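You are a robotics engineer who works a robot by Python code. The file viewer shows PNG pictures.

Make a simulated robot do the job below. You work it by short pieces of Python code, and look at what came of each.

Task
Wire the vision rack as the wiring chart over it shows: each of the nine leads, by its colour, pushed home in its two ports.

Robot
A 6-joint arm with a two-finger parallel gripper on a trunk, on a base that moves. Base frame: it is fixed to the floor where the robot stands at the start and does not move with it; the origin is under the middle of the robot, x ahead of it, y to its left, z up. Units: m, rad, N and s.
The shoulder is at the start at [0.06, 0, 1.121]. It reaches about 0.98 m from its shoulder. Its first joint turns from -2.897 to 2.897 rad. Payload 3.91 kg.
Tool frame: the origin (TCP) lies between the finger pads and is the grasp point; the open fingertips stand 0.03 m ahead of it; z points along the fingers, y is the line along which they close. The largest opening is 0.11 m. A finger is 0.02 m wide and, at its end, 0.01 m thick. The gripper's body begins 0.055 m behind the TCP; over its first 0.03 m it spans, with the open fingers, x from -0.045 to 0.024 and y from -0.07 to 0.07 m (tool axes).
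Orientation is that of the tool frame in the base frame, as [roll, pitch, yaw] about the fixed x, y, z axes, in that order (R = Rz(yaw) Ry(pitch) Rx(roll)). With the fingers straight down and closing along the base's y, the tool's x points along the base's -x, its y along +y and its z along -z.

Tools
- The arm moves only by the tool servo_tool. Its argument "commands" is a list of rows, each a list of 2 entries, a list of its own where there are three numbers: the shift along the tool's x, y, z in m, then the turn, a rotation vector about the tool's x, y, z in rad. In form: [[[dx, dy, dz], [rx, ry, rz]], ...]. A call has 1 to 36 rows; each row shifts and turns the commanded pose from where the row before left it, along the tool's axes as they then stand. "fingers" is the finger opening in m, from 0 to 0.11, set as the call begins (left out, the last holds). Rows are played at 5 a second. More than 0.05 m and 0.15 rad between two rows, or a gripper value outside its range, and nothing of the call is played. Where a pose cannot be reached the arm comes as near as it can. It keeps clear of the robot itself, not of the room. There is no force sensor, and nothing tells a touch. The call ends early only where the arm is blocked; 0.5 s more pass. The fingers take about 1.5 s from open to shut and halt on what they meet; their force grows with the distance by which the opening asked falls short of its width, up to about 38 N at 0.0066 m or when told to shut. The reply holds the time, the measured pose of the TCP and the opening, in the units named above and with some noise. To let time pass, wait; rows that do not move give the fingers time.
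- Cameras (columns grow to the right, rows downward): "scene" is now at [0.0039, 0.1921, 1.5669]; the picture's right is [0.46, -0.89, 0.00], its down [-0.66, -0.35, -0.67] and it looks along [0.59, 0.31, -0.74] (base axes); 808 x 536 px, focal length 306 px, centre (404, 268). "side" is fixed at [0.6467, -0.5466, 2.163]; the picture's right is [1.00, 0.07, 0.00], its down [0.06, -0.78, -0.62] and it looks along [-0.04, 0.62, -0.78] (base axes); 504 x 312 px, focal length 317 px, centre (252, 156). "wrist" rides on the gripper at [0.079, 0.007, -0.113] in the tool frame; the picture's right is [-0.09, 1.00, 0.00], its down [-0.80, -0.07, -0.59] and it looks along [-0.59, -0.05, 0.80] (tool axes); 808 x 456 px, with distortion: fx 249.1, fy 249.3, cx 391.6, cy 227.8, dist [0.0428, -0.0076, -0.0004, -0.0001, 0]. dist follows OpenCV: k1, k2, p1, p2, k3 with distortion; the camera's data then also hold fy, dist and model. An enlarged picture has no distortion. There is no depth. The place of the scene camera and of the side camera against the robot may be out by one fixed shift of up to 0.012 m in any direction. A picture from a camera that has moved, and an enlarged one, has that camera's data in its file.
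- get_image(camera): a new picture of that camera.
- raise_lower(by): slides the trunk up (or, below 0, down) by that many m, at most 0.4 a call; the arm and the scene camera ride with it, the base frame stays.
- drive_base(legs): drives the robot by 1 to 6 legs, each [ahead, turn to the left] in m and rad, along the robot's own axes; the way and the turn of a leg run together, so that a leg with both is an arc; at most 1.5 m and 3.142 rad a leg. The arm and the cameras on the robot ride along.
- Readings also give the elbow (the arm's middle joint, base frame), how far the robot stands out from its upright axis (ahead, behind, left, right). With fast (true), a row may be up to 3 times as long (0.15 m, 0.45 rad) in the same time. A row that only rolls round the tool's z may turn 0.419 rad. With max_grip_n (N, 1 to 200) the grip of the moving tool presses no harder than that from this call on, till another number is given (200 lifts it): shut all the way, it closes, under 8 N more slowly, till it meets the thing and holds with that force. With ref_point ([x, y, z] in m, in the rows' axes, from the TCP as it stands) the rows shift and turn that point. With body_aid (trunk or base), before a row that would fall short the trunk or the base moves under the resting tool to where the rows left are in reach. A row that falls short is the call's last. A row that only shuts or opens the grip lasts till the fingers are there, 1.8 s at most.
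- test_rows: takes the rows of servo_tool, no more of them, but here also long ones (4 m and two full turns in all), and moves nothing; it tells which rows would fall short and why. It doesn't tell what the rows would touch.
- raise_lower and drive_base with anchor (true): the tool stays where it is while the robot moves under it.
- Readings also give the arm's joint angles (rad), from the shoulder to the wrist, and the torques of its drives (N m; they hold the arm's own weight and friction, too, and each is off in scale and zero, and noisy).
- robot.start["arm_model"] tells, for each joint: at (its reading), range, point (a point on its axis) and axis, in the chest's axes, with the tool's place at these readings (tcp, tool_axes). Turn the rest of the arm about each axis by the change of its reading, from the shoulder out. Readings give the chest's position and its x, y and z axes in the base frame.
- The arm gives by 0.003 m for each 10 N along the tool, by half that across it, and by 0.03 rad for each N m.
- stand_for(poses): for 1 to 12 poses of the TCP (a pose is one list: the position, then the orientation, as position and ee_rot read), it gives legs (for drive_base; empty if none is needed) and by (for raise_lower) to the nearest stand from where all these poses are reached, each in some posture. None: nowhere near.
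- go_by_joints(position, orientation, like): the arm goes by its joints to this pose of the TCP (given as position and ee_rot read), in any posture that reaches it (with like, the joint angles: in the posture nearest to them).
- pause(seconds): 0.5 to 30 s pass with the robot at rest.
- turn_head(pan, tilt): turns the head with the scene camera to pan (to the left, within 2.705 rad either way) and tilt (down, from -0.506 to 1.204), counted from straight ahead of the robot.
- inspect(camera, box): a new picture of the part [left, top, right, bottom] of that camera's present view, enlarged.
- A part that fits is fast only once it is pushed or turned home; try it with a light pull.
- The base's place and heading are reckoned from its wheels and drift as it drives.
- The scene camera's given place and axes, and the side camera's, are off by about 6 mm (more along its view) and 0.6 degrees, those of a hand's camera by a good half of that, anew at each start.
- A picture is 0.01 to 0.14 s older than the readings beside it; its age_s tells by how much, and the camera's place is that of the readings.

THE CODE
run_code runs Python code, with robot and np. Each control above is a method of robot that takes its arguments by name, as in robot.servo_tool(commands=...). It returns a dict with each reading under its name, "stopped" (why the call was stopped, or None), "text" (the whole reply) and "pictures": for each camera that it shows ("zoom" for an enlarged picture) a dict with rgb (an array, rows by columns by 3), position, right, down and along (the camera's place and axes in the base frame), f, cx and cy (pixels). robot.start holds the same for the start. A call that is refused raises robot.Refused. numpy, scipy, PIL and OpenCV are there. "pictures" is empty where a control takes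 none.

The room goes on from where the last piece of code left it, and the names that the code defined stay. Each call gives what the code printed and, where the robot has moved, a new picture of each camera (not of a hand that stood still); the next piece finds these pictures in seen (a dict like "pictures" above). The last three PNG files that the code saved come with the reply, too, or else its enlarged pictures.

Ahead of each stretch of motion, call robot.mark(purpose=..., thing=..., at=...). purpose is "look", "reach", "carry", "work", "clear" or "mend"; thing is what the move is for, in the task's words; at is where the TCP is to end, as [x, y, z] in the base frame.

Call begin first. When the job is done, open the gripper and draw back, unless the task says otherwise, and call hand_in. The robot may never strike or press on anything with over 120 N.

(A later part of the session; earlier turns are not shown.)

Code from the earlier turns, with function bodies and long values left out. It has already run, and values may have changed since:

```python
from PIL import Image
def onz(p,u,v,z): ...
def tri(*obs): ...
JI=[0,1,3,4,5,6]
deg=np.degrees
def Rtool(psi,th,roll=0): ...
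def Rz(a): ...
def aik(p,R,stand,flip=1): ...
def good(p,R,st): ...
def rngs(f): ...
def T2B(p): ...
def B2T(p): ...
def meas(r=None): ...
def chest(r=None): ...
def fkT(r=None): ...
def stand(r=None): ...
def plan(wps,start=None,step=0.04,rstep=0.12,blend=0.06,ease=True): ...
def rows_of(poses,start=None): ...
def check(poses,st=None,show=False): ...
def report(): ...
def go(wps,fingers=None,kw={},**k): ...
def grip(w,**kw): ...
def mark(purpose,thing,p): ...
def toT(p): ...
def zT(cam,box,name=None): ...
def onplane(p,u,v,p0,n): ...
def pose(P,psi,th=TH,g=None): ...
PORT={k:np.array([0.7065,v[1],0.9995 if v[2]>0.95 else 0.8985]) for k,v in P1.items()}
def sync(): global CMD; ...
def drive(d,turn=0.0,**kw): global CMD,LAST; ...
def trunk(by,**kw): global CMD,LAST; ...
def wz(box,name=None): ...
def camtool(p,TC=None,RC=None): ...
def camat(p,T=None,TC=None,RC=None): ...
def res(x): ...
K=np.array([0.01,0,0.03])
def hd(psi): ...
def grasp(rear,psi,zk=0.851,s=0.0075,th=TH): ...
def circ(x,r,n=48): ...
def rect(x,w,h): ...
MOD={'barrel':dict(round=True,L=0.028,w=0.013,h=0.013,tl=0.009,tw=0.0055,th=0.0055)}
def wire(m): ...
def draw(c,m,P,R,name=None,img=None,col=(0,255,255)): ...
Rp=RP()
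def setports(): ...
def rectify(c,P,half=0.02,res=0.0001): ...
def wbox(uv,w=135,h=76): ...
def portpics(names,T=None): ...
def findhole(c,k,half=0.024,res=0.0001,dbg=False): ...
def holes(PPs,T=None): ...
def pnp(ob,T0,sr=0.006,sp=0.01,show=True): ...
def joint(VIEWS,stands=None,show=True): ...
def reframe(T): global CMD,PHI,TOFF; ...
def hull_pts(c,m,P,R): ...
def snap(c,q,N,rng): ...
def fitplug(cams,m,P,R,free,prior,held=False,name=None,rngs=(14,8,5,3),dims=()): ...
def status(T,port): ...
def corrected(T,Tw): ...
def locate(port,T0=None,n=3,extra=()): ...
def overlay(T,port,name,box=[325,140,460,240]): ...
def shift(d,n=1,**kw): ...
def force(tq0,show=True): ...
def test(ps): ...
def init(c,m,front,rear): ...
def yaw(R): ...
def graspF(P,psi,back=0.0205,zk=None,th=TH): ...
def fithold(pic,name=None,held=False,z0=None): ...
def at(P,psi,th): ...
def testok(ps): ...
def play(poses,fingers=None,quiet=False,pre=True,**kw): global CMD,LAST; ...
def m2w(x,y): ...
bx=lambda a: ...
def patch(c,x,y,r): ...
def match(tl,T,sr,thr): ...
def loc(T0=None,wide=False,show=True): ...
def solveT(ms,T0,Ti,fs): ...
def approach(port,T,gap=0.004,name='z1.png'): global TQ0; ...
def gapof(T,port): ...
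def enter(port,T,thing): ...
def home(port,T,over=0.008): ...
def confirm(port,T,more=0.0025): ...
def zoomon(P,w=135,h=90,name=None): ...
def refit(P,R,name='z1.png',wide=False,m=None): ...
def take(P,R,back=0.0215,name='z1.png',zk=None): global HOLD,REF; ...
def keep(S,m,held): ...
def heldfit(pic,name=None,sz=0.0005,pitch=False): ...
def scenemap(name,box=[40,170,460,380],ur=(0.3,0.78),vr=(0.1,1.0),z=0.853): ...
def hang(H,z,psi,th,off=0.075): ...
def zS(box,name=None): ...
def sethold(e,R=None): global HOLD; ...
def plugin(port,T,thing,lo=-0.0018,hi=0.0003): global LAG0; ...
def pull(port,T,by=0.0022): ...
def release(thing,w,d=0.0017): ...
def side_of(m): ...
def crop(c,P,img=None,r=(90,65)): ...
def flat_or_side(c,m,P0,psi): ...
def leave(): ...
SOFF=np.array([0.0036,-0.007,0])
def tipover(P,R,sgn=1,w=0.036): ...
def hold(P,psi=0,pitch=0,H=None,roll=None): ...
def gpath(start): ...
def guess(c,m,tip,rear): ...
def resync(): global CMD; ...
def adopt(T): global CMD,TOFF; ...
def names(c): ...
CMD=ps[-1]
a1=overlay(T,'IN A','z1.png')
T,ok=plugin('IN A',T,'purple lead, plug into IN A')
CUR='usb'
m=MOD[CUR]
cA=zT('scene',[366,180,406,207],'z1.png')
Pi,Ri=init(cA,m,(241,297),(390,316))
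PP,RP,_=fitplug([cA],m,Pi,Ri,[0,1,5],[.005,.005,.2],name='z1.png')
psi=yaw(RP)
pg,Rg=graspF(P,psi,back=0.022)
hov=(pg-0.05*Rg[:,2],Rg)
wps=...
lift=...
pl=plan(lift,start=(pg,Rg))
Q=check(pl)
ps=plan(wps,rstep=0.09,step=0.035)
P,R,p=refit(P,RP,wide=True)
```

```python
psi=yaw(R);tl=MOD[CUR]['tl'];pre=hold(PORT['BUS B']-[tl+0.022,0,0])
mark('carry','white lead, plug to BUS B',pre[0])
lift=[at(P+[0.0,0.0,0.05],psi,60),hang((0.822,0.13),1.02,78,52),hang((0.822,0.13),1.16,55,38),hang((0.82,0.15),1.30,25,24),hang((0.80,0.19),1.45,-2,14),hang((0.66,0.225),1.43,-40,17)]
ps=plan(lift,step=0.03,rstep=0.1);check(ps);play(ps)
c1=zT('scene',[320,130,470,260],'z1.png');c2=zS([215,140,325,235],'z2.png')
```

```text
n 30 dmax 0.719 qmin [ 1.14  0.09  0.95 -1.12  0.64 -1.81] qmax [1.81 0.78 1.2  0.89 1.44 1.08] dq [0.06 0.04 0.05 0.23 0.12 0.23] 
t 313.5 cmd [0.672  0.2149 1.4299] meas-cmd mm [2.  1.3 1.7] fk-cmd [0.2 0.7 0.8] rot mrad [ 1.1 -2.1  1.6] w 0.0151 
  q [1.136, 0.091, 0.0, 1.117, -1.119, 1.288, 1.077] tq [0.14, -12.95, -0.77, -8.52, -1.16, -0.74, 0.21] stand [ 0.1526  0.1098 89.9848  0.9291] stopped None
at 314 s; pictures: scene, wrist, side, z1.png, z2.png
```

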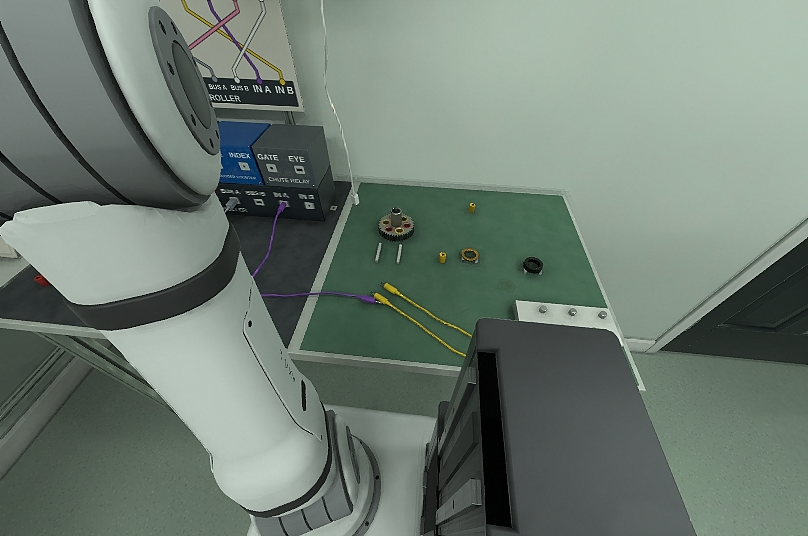

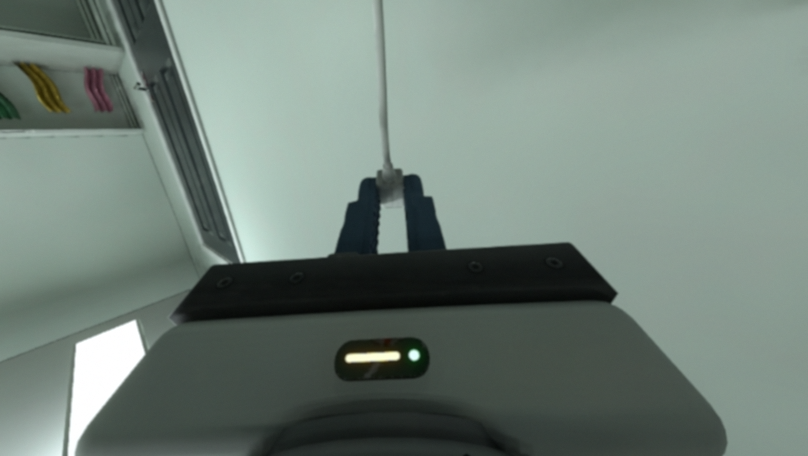

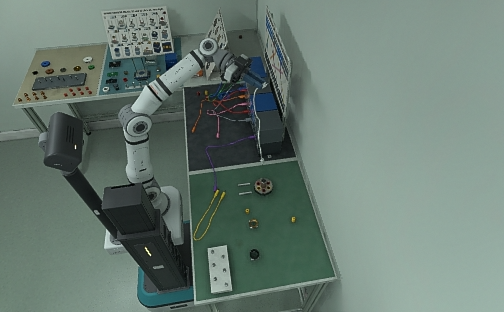

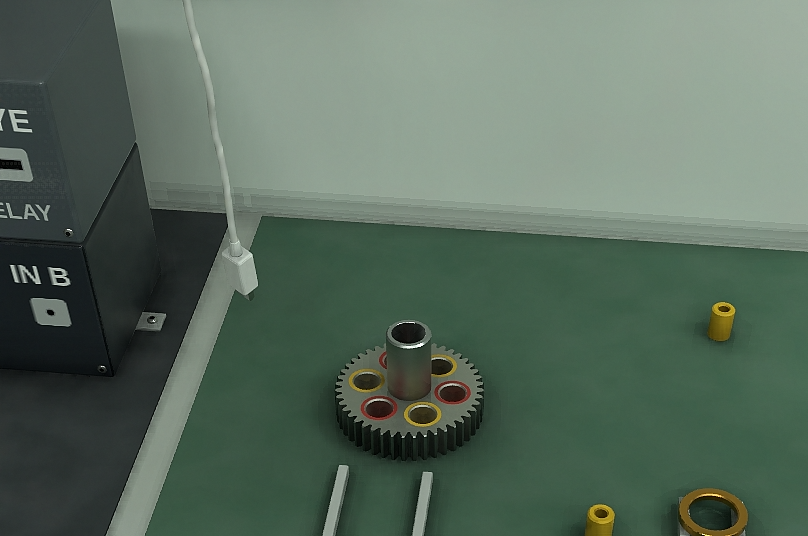

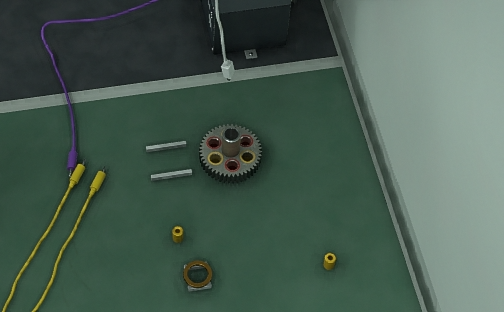

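```python
ims=[]
for i in range(4):
    c1=zT('scene',[325,180,385,220]);ims.append(c1['rgb'][60:480,204:604])
Image.fromarray(np.hstack(ims)).save('z1.png')
c2=zS([245,145,277,167],'z2.png')
```

```text
at 318 s; pictures: z1.png, z2.png
```

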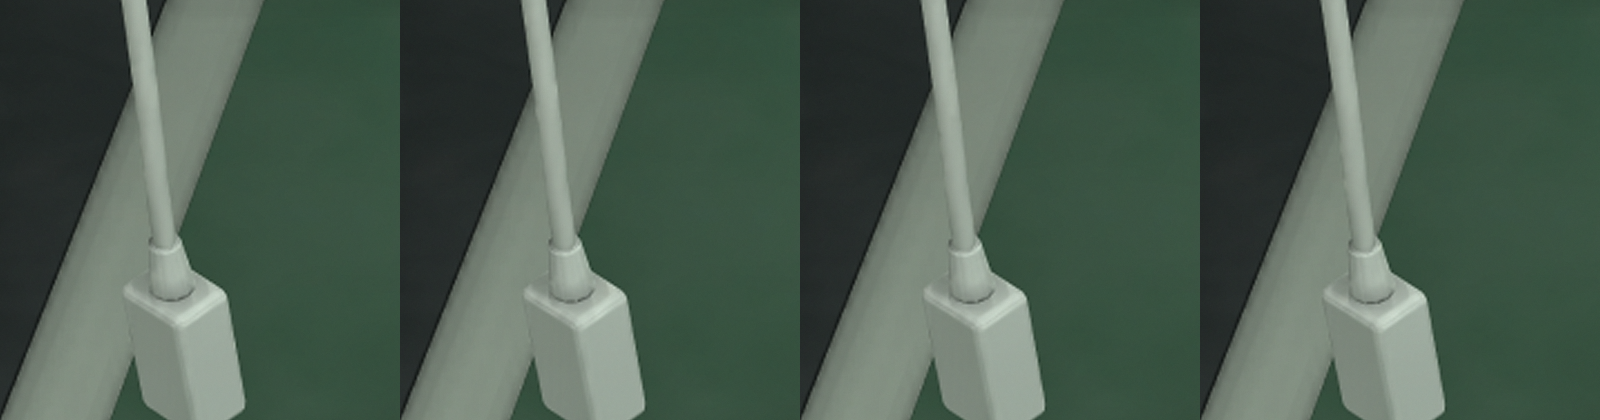

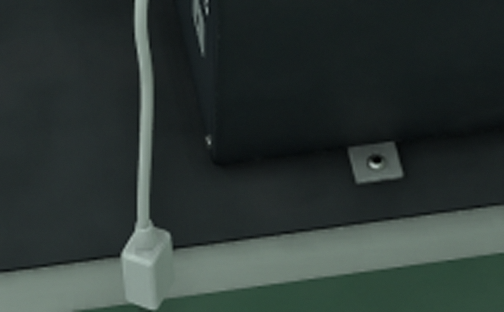

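```python
c1=zT('scene',[335,183,377,211],'z1.png');c2=zS([247,149,271,165],'z2.png')
```

```text
at 318 s; pictures: z1.png, z2.png
```

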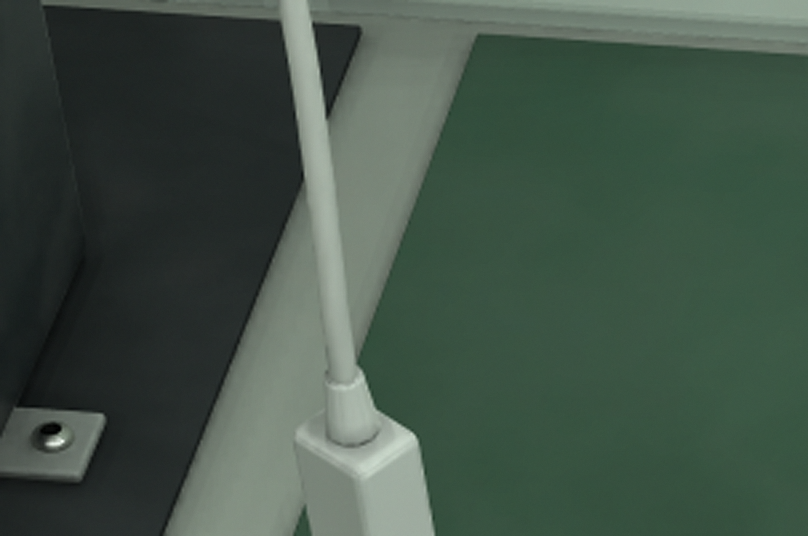

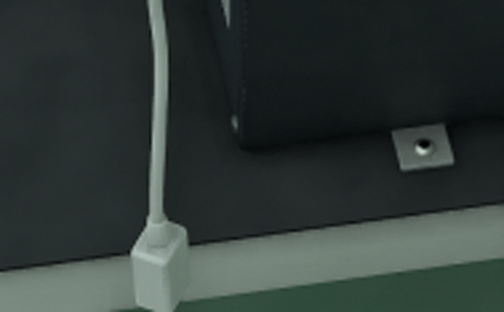

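```python
X,e=tri((c1,354,436),(c2,160,242));print(X,e)
A_=[onz(c1,*uv,X[2]) for uv in [(292,432),(360,478),(418,436)]]
for i in (0,2):
    d=A_[i]-A_[1];print(np.linalg.norm(d),deg(np.arctan2(d[1],d[0])))
A_=[onz(c2,*uv,X[2]) for uv in [(131,254),(167,264),(188,231)]]
for i in (0,2):
    d=A_[i]-A_[1];print(np.linalg.norm(d),deg(np.arctan2(d[1],d[0])))
```

```text
[0.6633 0.2315 0.9297] [0.0053, 0.0053]
0.015850596463510145 52.564965503266514
0.012583066307807993 -29.728809734529353
0.011624749026665071 151.1050689362492
0.01422420476964153 53.23269548880065
at 318 s; pictures: none, as the robot has not moved
```

```python
wps=[hang((0.575,0.225),1.39,-75,20),hang((0.55,0.32),1.32,-75,27),hang((0.53,0.42),1.20,-62,40),hang((0.535,0.46),1.07,-28,53),at(np.array([0.63,0.4855,0.945]),0,60),pre]
ps=plan(wps,step=0.032,rstep=0.1);Q=check(ps);print(np.round(Q[::3][:,JI],2))
play(ps)
T=loc(wide=True);status(T,'BUS B');a1=overlay(T,'BUS B','z1.png')
heldfit(a1,'z2.png');heldfit(a1,sz=0.003);heldfit(a1,sz=0.003,pitch=True);
cA=zT('scene',[290,225,410,305],'z3.png')
```

```text
n 30 dmax 0.692 qmin [ 0.72  0.09  1.12 -1.28  0.61  1.11] qmax [ 1.12  0.37  1.87 -0.56  2.02  1.79] dq [0.04 0.06 0.05 0.07 0.1  0.09] 
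[[ 1.12  0.09  1.12 -1.14  1.33  1.11]
 [ 1.06  0.11  1.13 -1.25  1.62  1.25]
 [ 1.02  0.14  1.14 -1.28  1.89  1.38]
 [ 0.9   0.17  1.2  -1.16  2.02  1.56]
 [ 0.79  0.18  1.31 -0.97  1.96  1.73]
 [ 0.73  0.17  1.45 -0.82  1.76  1.79]
 [ 0.73  0.13  1.6  -0.75  1.47  1.68]
 [ 0.76  0.13  1.74 -0.68  1.17  1.52]
 [ 0.8   0.18  1.84 -0.62  0.88  1.3 ]
 [ 0.86  0.3   1.85 -0.57  0.65  1.11]]
STOPPED time_s: 320.8
position: [0.4829, 0.4002, 1.3381]
ee_rot: [3.136, 1.128, 2.071]
width: 0.0151
joint angles: [0.895, 0.168, 0.0, 1.211, -1.169, 2.009, 1.562]
joint torques: [0.61, -13.68, -1.09, -8.56, -1.1, -0.31, 0.16]
elbow: [0.1746, 0.284, 1.3193]
out of reach, approached as far as the arm can: row 11 (row 11: joint 5 at its end (1 is at the shoulder); short by 0.032 m and 0.035 rad)
joints allow a turn about the tool's z of: [1.396, -4.538]
trunk travel left (down, up): [-0.355, 0.255]
robot x, y, heading: [0.1256, 0.143, 1.804]
stands out: [0.408, 0.26, 0.263, 0.452]
chest position: [0.122, 0.1419, 0.9298]
chest axes: [[-0.226, 0.9741, 0.0002], [-0.9741, -0.226, -0.0001], [-0.0001, -0.0002, 1.0]]
head pan, tilt: [-1.45, 0.84]
t 320.8 cmd [0.6458 0.4855 0.9266] meas-cmd mm [ -83.4 -205.8  410.8] fk-cmd [ -83.3 -206.2  410.5] rot mrad [ -388.3  -518.2 -1252.6] w 0.0151 
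  q [0.895, 0.168, 0.0, 1.211, -1.169, 2.009, 1.562] tq [0.61, -13.68, -1.09, -8.56, -1.1, -0.31, 0.16] stand [ 0.1524  0.1097 89.9848  0.9291] stopped None
Traceback (most recent call last):
  File "code128", line 3, in <module>
    play(ps)
    ~~~~^^^^
  File "code49", line 16, in play
    print('STOPPED',LAST['text']);report();CMD=fkT();raise RuntimeError('stopped')
                                                     ^^^^^^^^^^^^^^^^^^^^^^^^^^^^^
RuntimeError: stopped
at 321 s; pictures: scene, wrist, side
```

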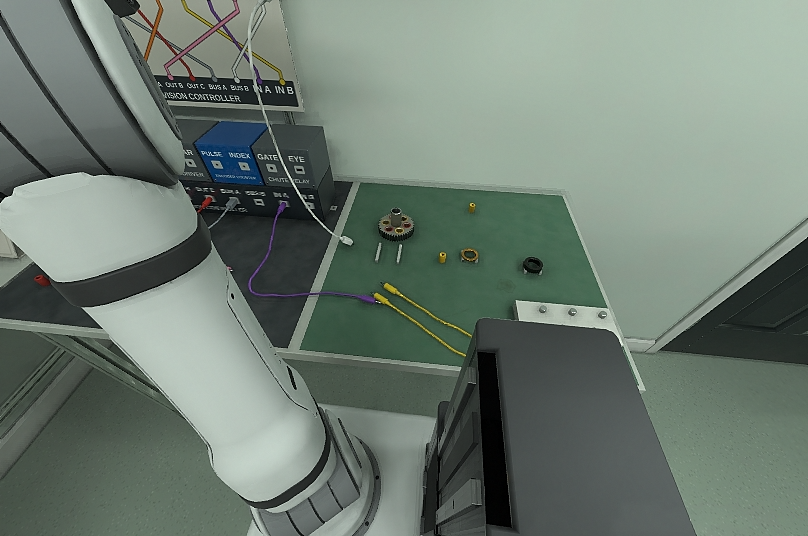

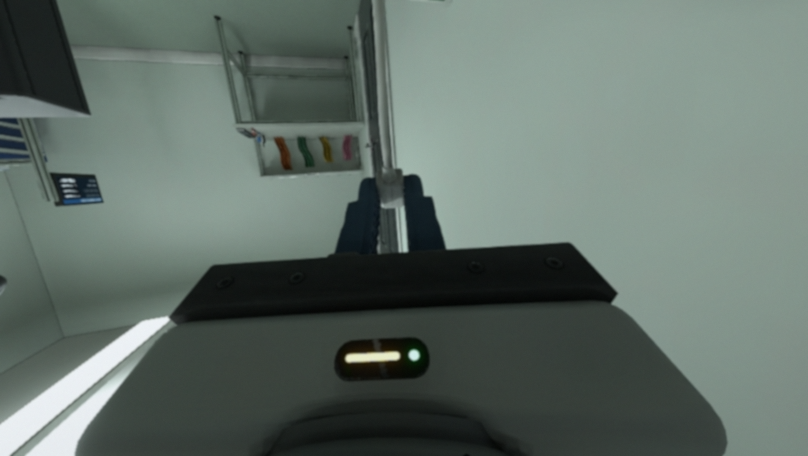

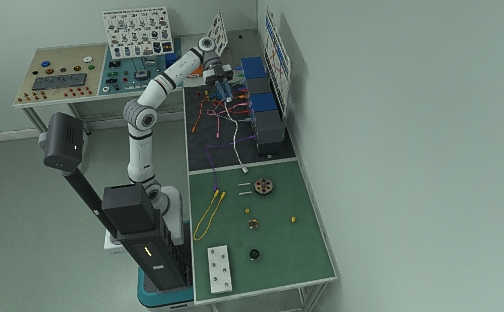

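```python
CMD=ps[10] if 0 else CMD
resync()
cA=zT('scene',[325,222,367,250],'z1.png')
wps=[hang((0.535,0.39),1.24,-58,36),hang((0.535,0.455),1.10,-28,51),at(np.array([0.63,0.4855,0.945]),0,60),pre]
ps=plan(wps,step=0.032,rstep=0.1);Q=check(ps);print(np.round(Q[::2][:,JI],2));print(CMD[0],ps[0][0]);print(testok(ps))
```

```text
n 19 dmax 0.672 qmin [ 0.74  0.1   1.23 -1.14  0.61  1.1 ] qmax [ 0.89  0.37  1.87 -0.56  1.99  1.68] dq [0.04 0.06 0.05 0.06 0.1  0.09] 
[[ 0.88  0.16  1.23 -1.14  1.99  1.58]
 [ 0.81  0.14  1.33 -1.03  1.91  1.65]
 [ 0.75  0.12  1.43 -0.92  1.77  1.68]
 [ 0.74  0.1   1.53 -0.84  1.59  1.65]
 [ 0.74  0.1   1.62 -0.76  1.4   1.58]
 [ 0.76  0.11  1.71 -0.7   1.2   1.49]
 [ 0.78  0.14  1.79 -0.65  0.99  1.36]
 [ 0.81  0.2   1.85 -0.59  0.79  1.2 ]
 [ 0.86  0.31  1.85 -0.57  0.65  1.11]
 [ 0.89  0.37  1.82 -0.58  0.61  1.1 ]]
[0.5625 0.2795 1.3373] [0.5613 0.2882 1.3285]
True
at 321 s; pictures: scene, wrist, side, z1.png
```

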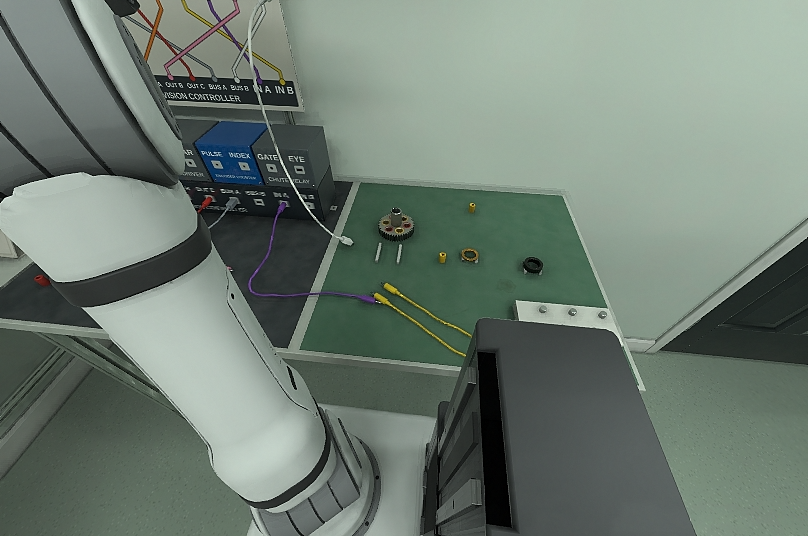

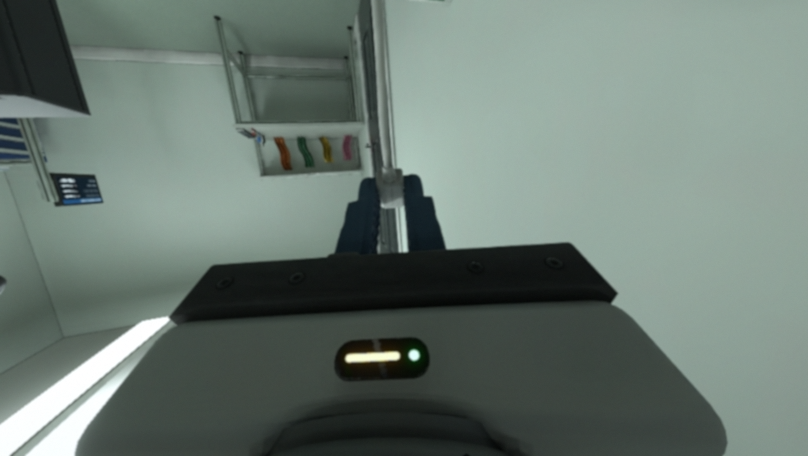

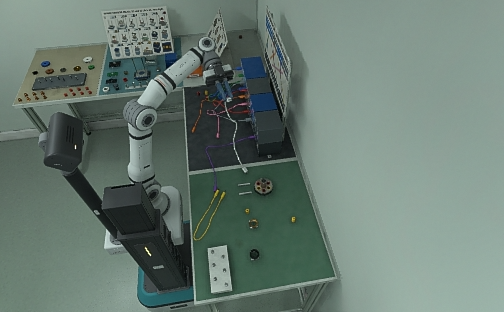

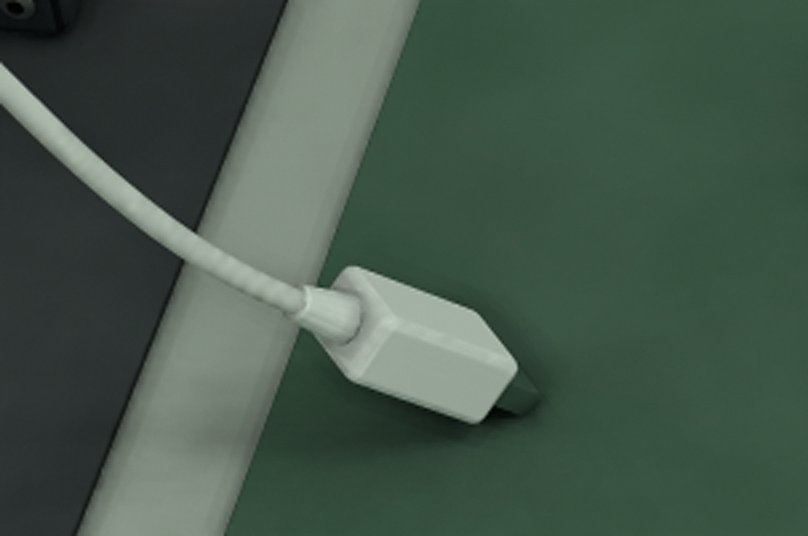

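```python
play(ps)
T=loc(wide=True);status(T,'BUS B');a1=overlay(T,'BUS B','z1.png')
heldfit(a1,'z2.png');heldfit(a1,sz=0.003);heldfit(a1,sz=0.003,pitch=True);
cA=zT('scene',[290,215,380,275],'z3.png')
```

```text
t 325.3 cmd [0.6458 0.4855 0.9266] meas-cmd mm [0.2 1.1 1.3] fk-cmd [-0.2  0.9  0.6] rot mrad [ 5.7 -1.4 -5.3] w 0.0151 
  q [0.89, 0.367, 0.0, 1.824, -0.581, 0.606, 1.112] tq [0.23, -18.03, -0.9, -8.78, -0.51, -0.59, 0.21] stand [ 0.1527  0.1099 89.9848  0.9291] stopped None
loc n 74 inl 69 med 0.04 mm T-CMD mm [1.05 1.44 1.49] mrad [ 7.3  2.1 -7.8]
BUS B tip-port mm [-21.01   1.33   1.41] face gap 31.01 roll,pitch,yaw deg [ 0.42  0.12 -0.45]
fit [-0.2  -0.17 -0.41] inl 52/57
held fit [22.1958 -0.1736  3.9435] HOLD [22.3979  0.      4.3521]
fit [-0.12 -0.18 -0.46] inl 54/57
held fit [22.2813 -0.1802  3.8925] HOLD [22.3979  0.      4.3521]
fit [  0.19  -0.19  -0.26 -21.51] inl 54/56
held fit [22.5906 -0.1941  4.0903] HOLD [22.3979  0.      4.3521]
at 325 s; pictures: scene, wrist, side, z1.png, z2.png, z3.png
```

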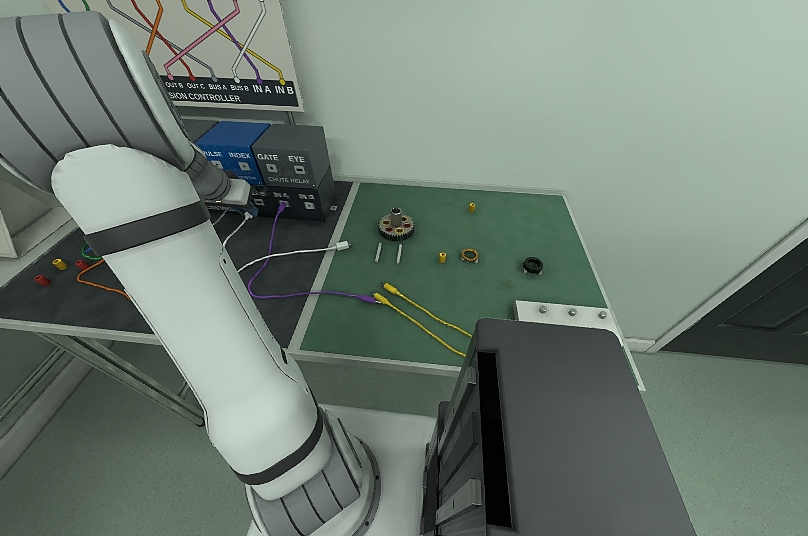

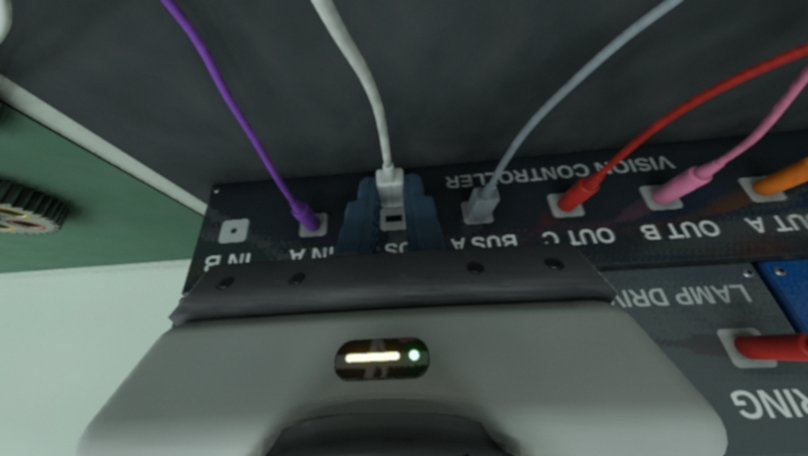

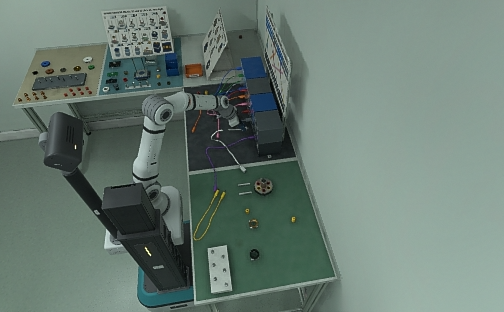

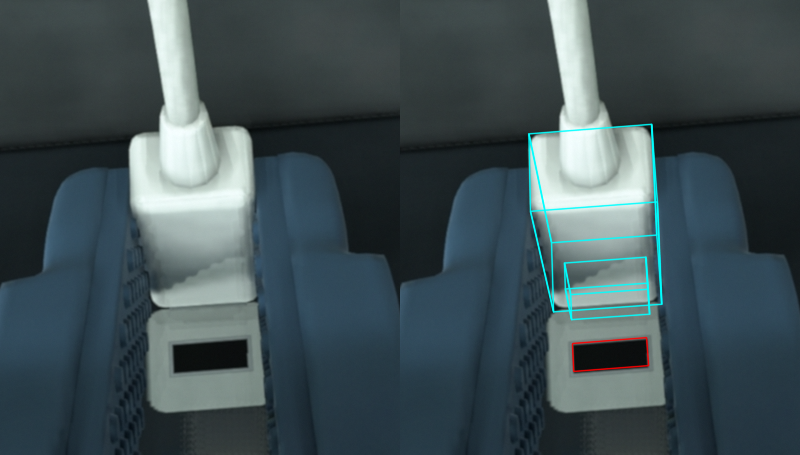

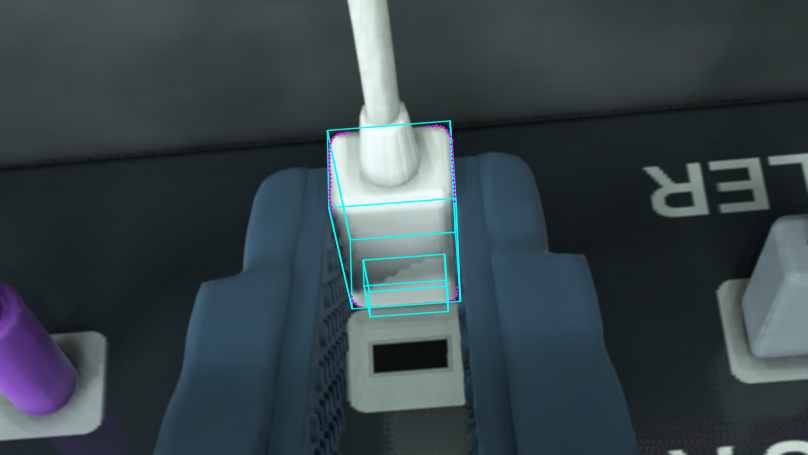

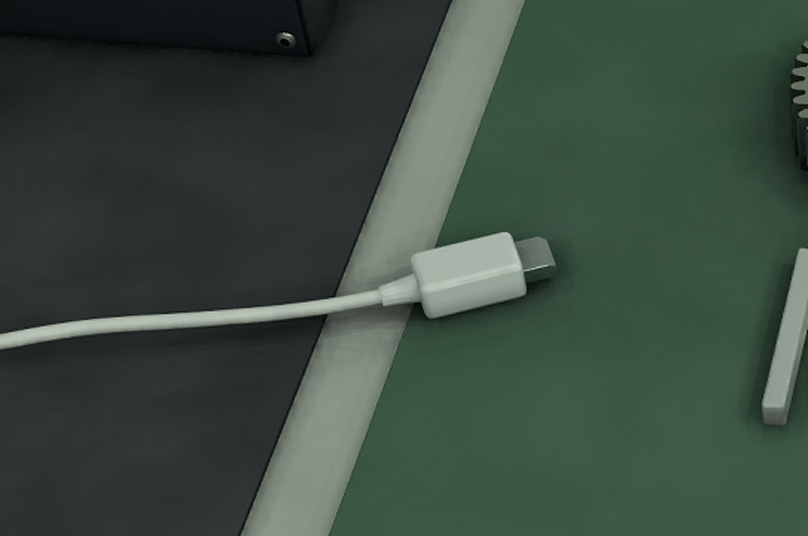

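```python
adopt(T); sethold([0.0221,-0.00018,0.00405]); T,ok=plugin('BUS B',T,'white lead, plug into BUS B'); print(ok)
```

```text
loc n 89 inl 85 med 0.05 mm T-CMD mm [-0.37  0.02  0.69] mrad [ 0.1  3.5 -2.6]
BUS B tip-port mm [-4.38  0.03  0.67] face gap 14.38 roll,pitch,yaw deg [-0.16  0.02  0.12]
loc n 86 inl 84 med 0.03 mm T-CMD mm [-1.42  0.61  0.53] mrad [-2.4  9.6 -1.4]
BUS B tip-port mm [ 3.28  0.57 -0.39] face gap 6.72 roll,pitch,yaw deg [-0.14  0.35  0.07]
force on plug N [ 2.2 -0.2  2. ]
loc n 85 inl 83 med 0.03 mm T-CMD mm [-8.8   0.29  0.91] mrad [-5.2 23.1 -2.1]
BUS B tip-port mm [10.7   0.15 -0.52] face gap -0.70 roll,pitch,yaw deg [-0.3   1.12  0.03]
force on plug N [22.3 -0.   0.2]
lag 0.008429788307074637
BUS B tip-port mm [10.67  0.15 -0.37] face gap -0.67 roll,pitch,yaw deg [-0.17  0.2   0.05]
force on plug N [-3.1  0.1  3.6]
came out by 0.03 mm
True
at 329 s; pictures: scene, wrist, side, z3.png
```

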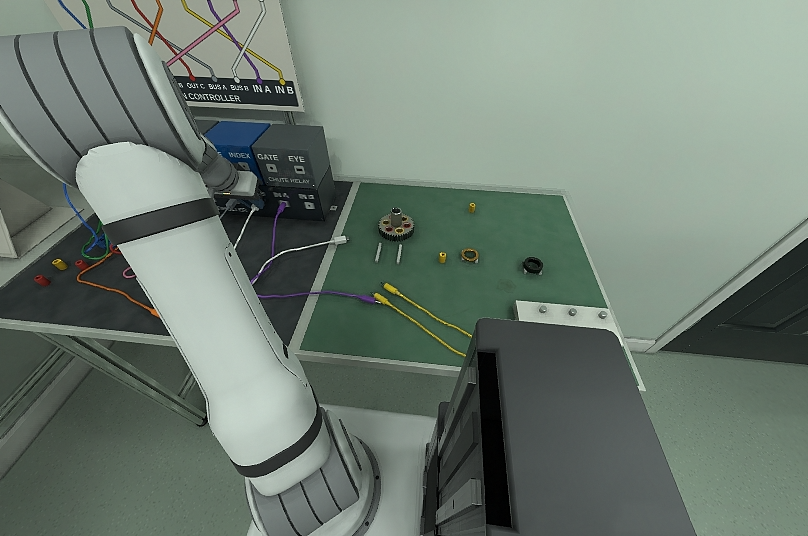

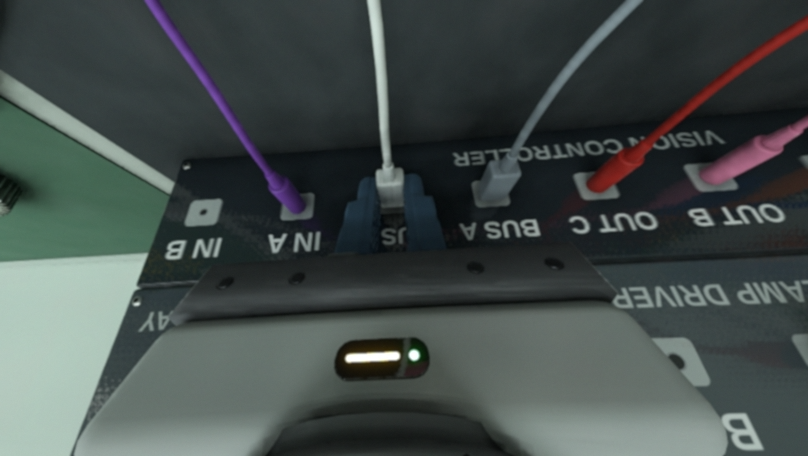

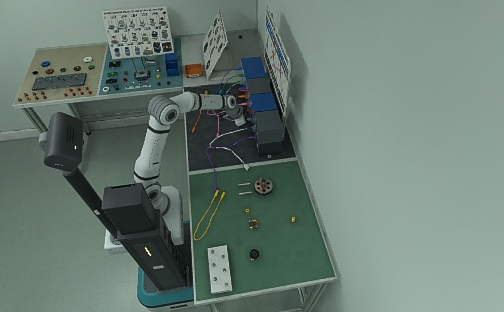

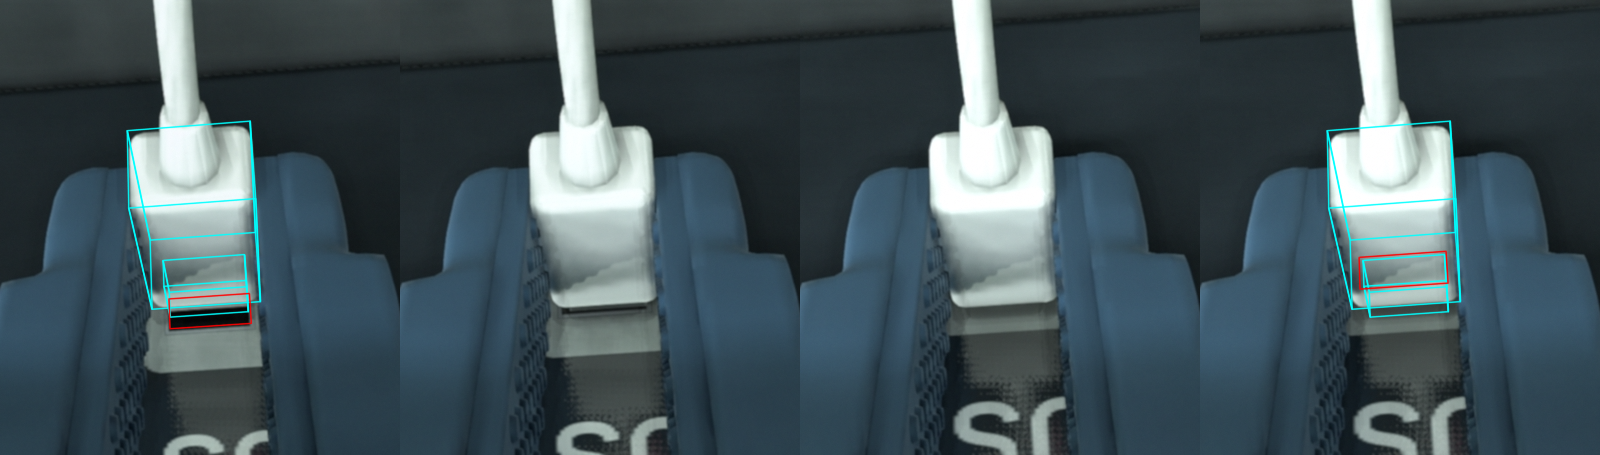

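```python
release('white lead, plug in BUS B',0.028)
CUR='jack';m=MOD[CUR]
cA=zT('scene',[365,276,410,306],'z2.png')
cB=zT('scene',[330,250,540,390],'z1.png')
```

```text
at 330 s; pictures: scene, wrist, side, z2.png, z1.png
```

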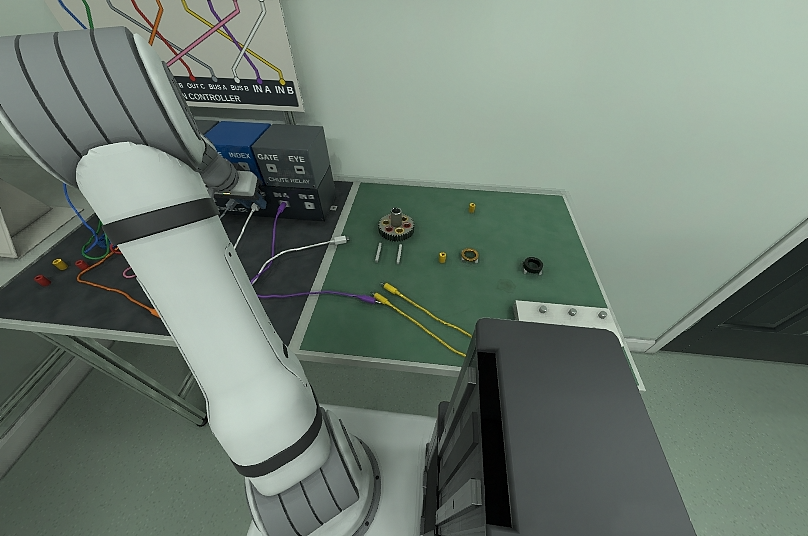

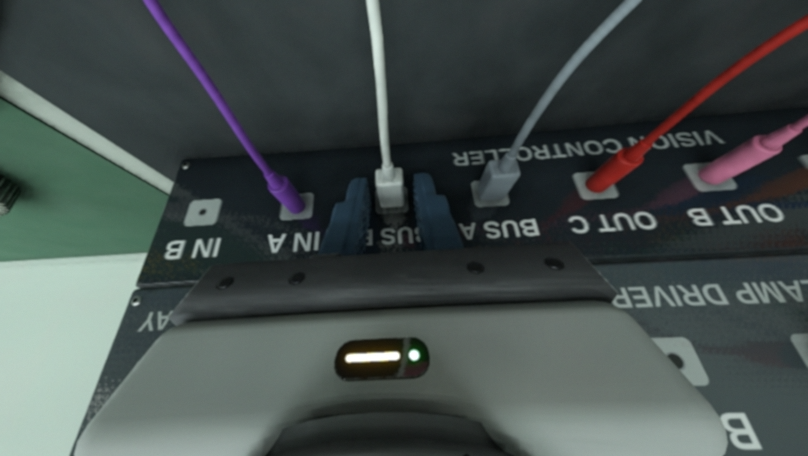

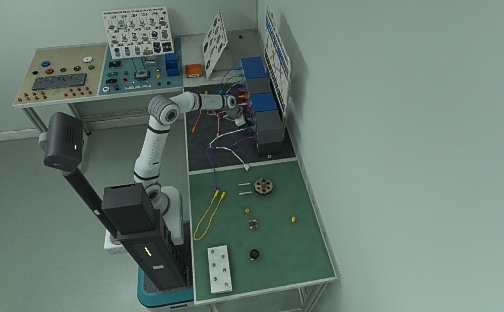

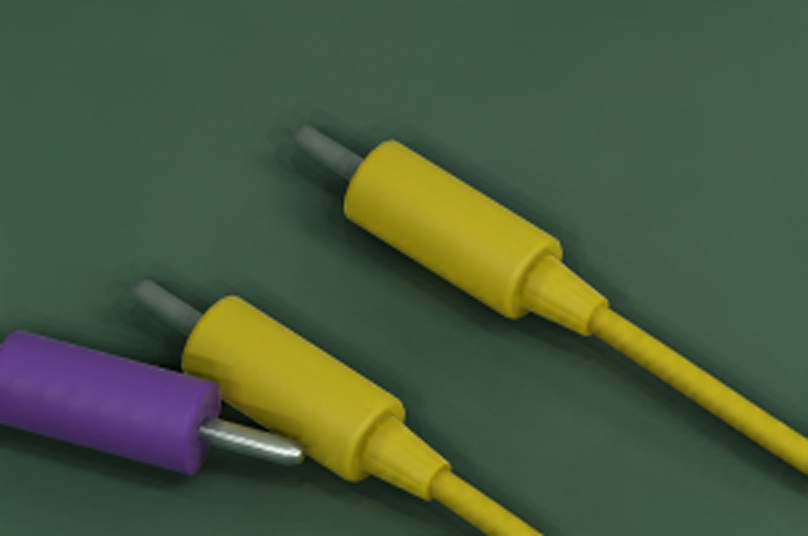

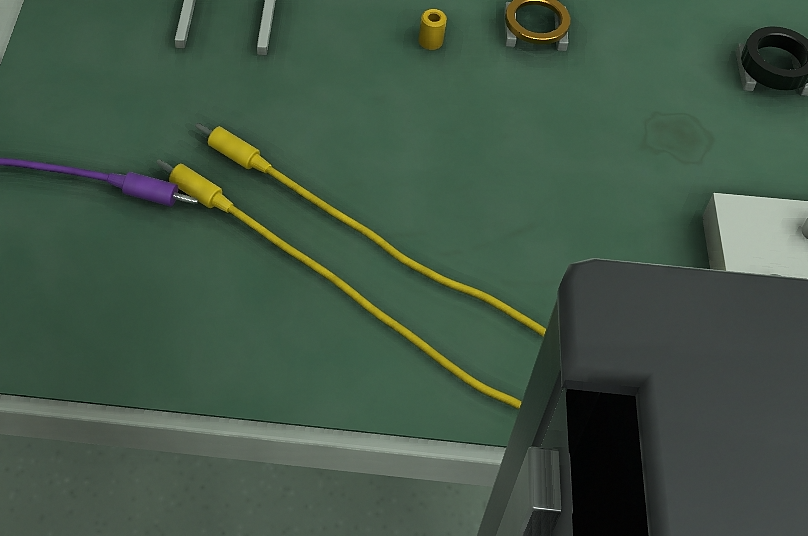

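```python
Pi,Ri=guess(cA,m,(372,177),(533,280))
PP,RP,_=fitplug([cA],m,Pi,Ri,[0,1,5],[.005,.005,.2],name='z1.png');print(PP,yaw(RP))
P=PP+SOFF;psi=yaw(RP)
pg,Rg=graspF(P,psi,back=0.021);hov=(pg-0.05*Rg[:,2],Rg)
wps=[leave(),(np.array([0.57,0.39,1.02]),Rtool(5,62)),(np.array([0.51,0.18,1.02]),Rtool(30,66)),hov]
ps=plan(wps,rstep=0.09,step=0.035);Q=check(ps);print(testok(ps));print(np.round(Q[::2][:,JI],2))
tl=0.014;pre=hold(PORT['IN B']-[tl+0.022,0,0],H=(K+Rp@[0.021,0,0.0045],Rp))
lift=[at(P+[0.0,0.0,0.05],psi,60),hang((0.48,0.05),1.04,52,52),hang((0.50,0.02),1.22,45,38),hang((0.52,0.0),1.385,42,26),hang((0.535,0.12),1.30,35,30),hang((0.55,0.25),1.15,15,44),at(np.array([0.63,0.3535,0.96]),0,59),pre]
pl=plan(lift,start=(pg,Rg),step=0.03,rstep=0.1);Q=check(pl);print(np.round(Q[::2][:,JI],2))
print(robot.start['arm_model']['range'])
```

```text
fit [-0.05  0.32 18.43] inl 111/114
[0.5021 0.1352 0.8566] 59.55540784032439
n 20 dmax 0.551 qmin [ 0.9  -0.26  1.76 -0.54  0.63 -2.04] qmax [2.15 0.39 2.35 0.66 0.95 1.03] dq [0.12 0.08 0.07 0.12 0.05 0.26] 
True
[[ 0.92  0.39  1.76 -0.54  0.63  1.03]
 [ 0.9   0.27  1.83 -0.5   0.69  0.99]
 [ 0.95  0.1   1.96 -0.42  0.69  0.84]
 [ 1.04 -0.05  2.08 -0.29  0.68  0.57]
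 [ 1.22 -0.16  2.18 -0.07  0.67  0.13]
 [ 1.44 -0.24  2.24  0.17  0.72 -0.38]
 [ 1.68 -0.26  2.28  0.36  0.8  -0.86]
 [ 1.86 -0.22  2.32  0.52  0.85 -1.3 ]
 [ 2.02 -0.13  2.35  0.62  0.9  -1.7 ]
 [ 2.13 -0.04  2.35  0.66  0.94 -1.99]]
n 40 dmax 0.644 qmin [ 1.09 -0.34  1.37 -0.52  0.44 -2.07] qmax [2.4  0.21 2.39 1.1  1.68 0.87] dq [0.11 0.07 0.09 0.16 0.12 0.21] 
[[ 2.07  0.04  2.39  0.73  0.84 -2.07]
 [ 2.08 -0.05  2.32  0.67  0.97 -1.95]
 [ 2.13 -0.12  2.22  0.68  1.11 -1.86]
 [ 2.18 -0.16  2.12  0.72  1.24 -1.78]
 [ 2.23 -0.17  2.    0.77  1.35 -1.72]
 [ 2.28 -0.16  1.87  0.84  1.45 -1.65]
 [ 2.33 -0.14  1.73  0.91  1.54 -1.57]
 [ 2.37 -0.11  1.57  0.99  1.62 -1.48]
 [ 2.4  -0.06  1.41  1.07  1.68 -1.37]
 [ 2.36 -0.08  1.39  1.1   1.63 -1.31]
 [ 2.25 -0.17  1.54  1.04  1.47 -1.28]
 [ 2.08 -0.26  1.69  0.95  1.26 -1.2 ]
 [ 1.89 -0.32  1.82  0.8   1.03 -1.03]
 [ 1.67 -0.34  1.92  0.56  0.81 -0.73]
 [ 1.47 -0.31  1.99  0.24  0.66 -0.32]
 [ 1.32 -0.25  2.04 -0.04  0.6   0.07]
 [ 1.21 -0.16  2.08 -0.24  0.57  0.39]
 [ 1.13 -0.06  2.1  -0.39  0.57  0.66]
 [ 1.09  0.07  2.09 -0.47  0.54  0.83]
 [ 1.12  0.18  2.07 -0.51  0.46  0.86]]
[[-2.86234, 2.86234], [-1.46608, 2.05949], [0.0, 0.0], [0.03491, 2.56563], [-2.86234, 2.86234], [-2.00713, 2.00713], [-3.00197, 3.00197]]
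at 330 s; pictures: scene, wrist, side, z1.png
```

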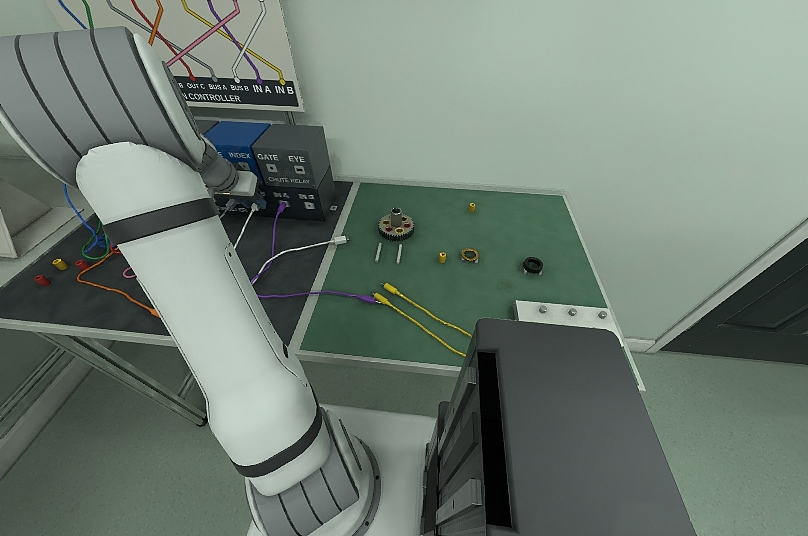

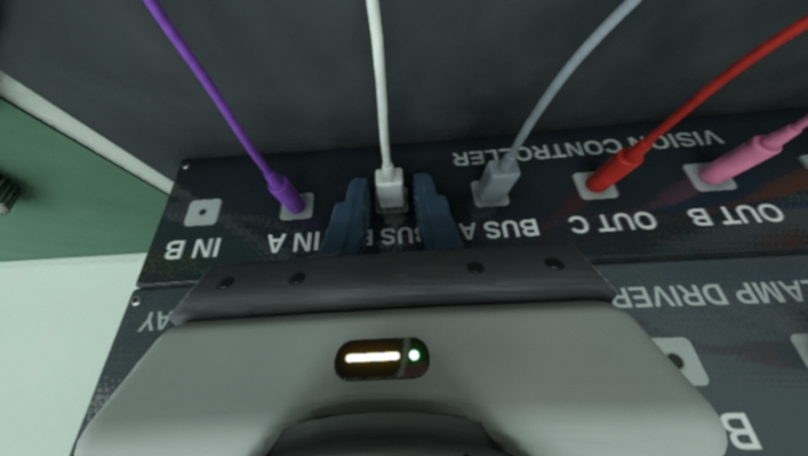

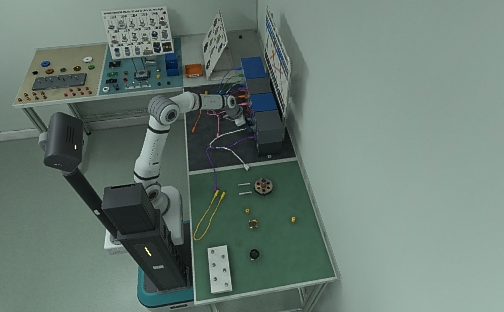

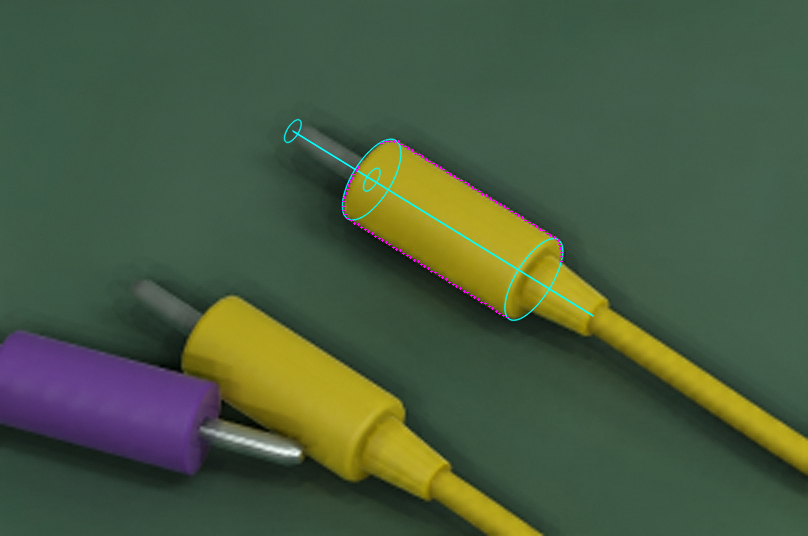

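```python
mark('reach','yellow lead, first plug',pg)
play(ps,0.022);resync()
P,R,p=refit(P,RP,wide=True)
```

```text
t 334.5 cmd [0.4792 0.0831 0.9256] meas-cmd mm [0.3 0.7 0.6] fk-cmd [ 1.4  0.2 -0.1] rot mrad [ 1.5 -0.3  3.2] w 0.0216 
  q [2.142, -0.016, 0.0, 2.344, 0.66, 0.956, -2.044] tq [-0.15, -8.59, -1.4, -7.75, 0.23, 0.11, 0.24] stand [ 0.1547  0.1108 89.9848  0.9289] stopped None
fit [ 4.33 -1.32 -7.38] inl 110/110
[0.509  0.1312 0.8566] 59.13277153404831
at 334 s; pictures: scene, wrist, side, z1.png
```

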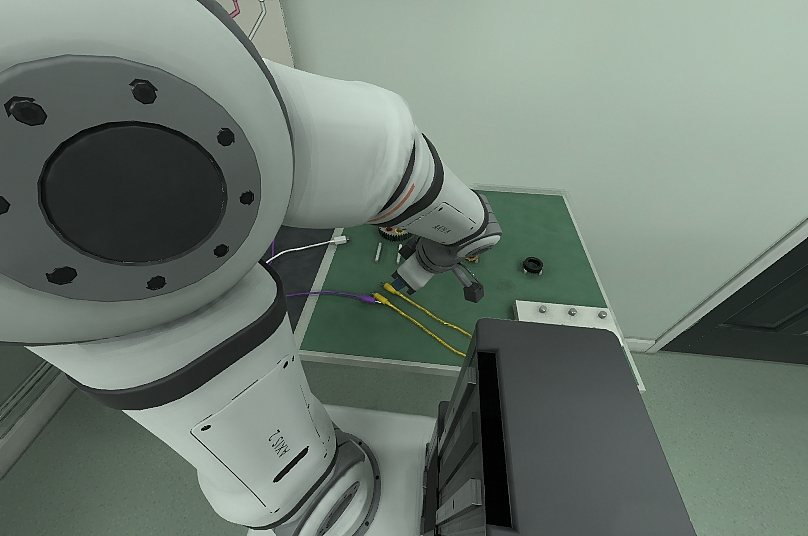

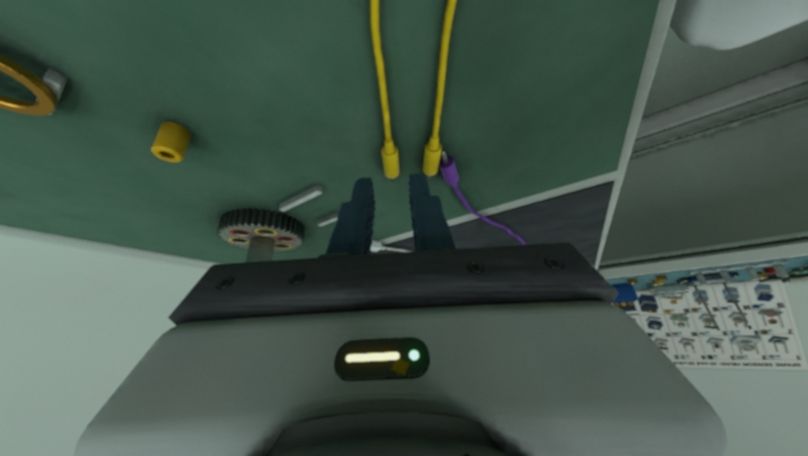

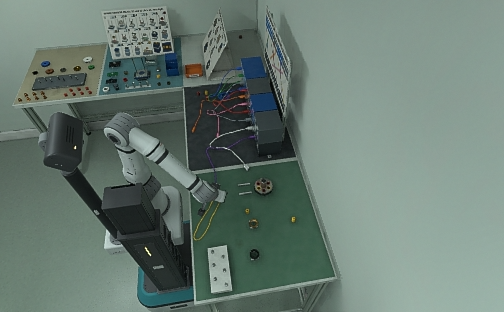

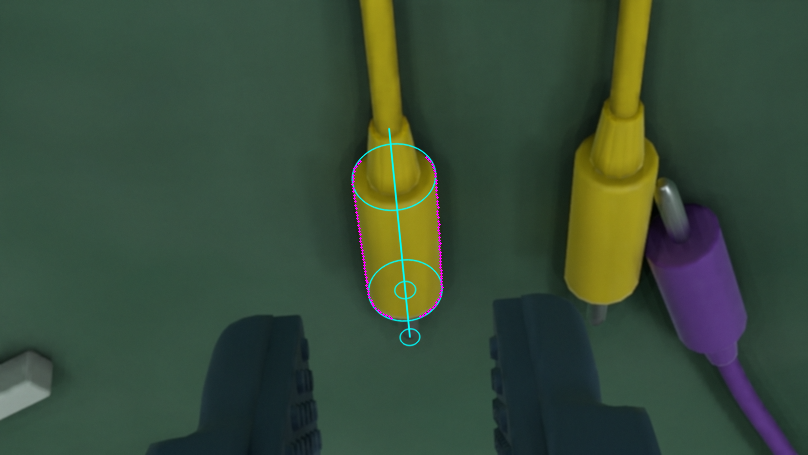

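```python
take(P,R,back=0.0215)
psi=yaw(R);pre=hold(PORT['IN B']-[tl+0.022,0,0])
lift=[at(P+[0.0,0.0,0.05],psi,60),hang((0.485,0.05),1.04,52,52),hang((0.50,0.015),1.22,45,38),hang((0.515,-0.01),1.375,42,26)]
lay=[hang((0.53,0.11),1.30,35,30),hang((0.555,0.25),1.15,12,44),at(np.array([0.63,0.3535,0.96]),0,59),pre]
pl=plan(lift+lay,step=0.03,rstep=0.1);Q=check(pl);print(testok(pl))
```

```text
t 336.4 cmd [0.4947 0.1074 0.8823] meas-cmd mm [ 2.  -0.4  1.4] fk-cmd [ 1.7 -0.9 -0.5] rot mrad [ 0.9 -1.2  3. ] w 0.0107 
  q [2.056, 0.073, 0.0, 2.396, 0.766, 0.806, -2.098] tq [0.22, -10.58, -1.28, -6.84, 0.21, 0.05, 0.2] stand [ 0.1549  0.1108 89.9848  0.9289] stopped None
fit [-0.22  0.58  0.1  -0.69] inl 108/108
in hand [21.2789  0.5768  5.3031]
n 40 dmax 0.638 qmin [ 1.09 -0.34  1.4  -0.52  0.44 -2.06] qmax [2.41 0.21 2.39 1.1  1.68 0.87] dq [0.11 0.07 0.08 0.17 0.13 0.23] 
True
at 336 s; pictures: scene, wrist, side, z1.png
```

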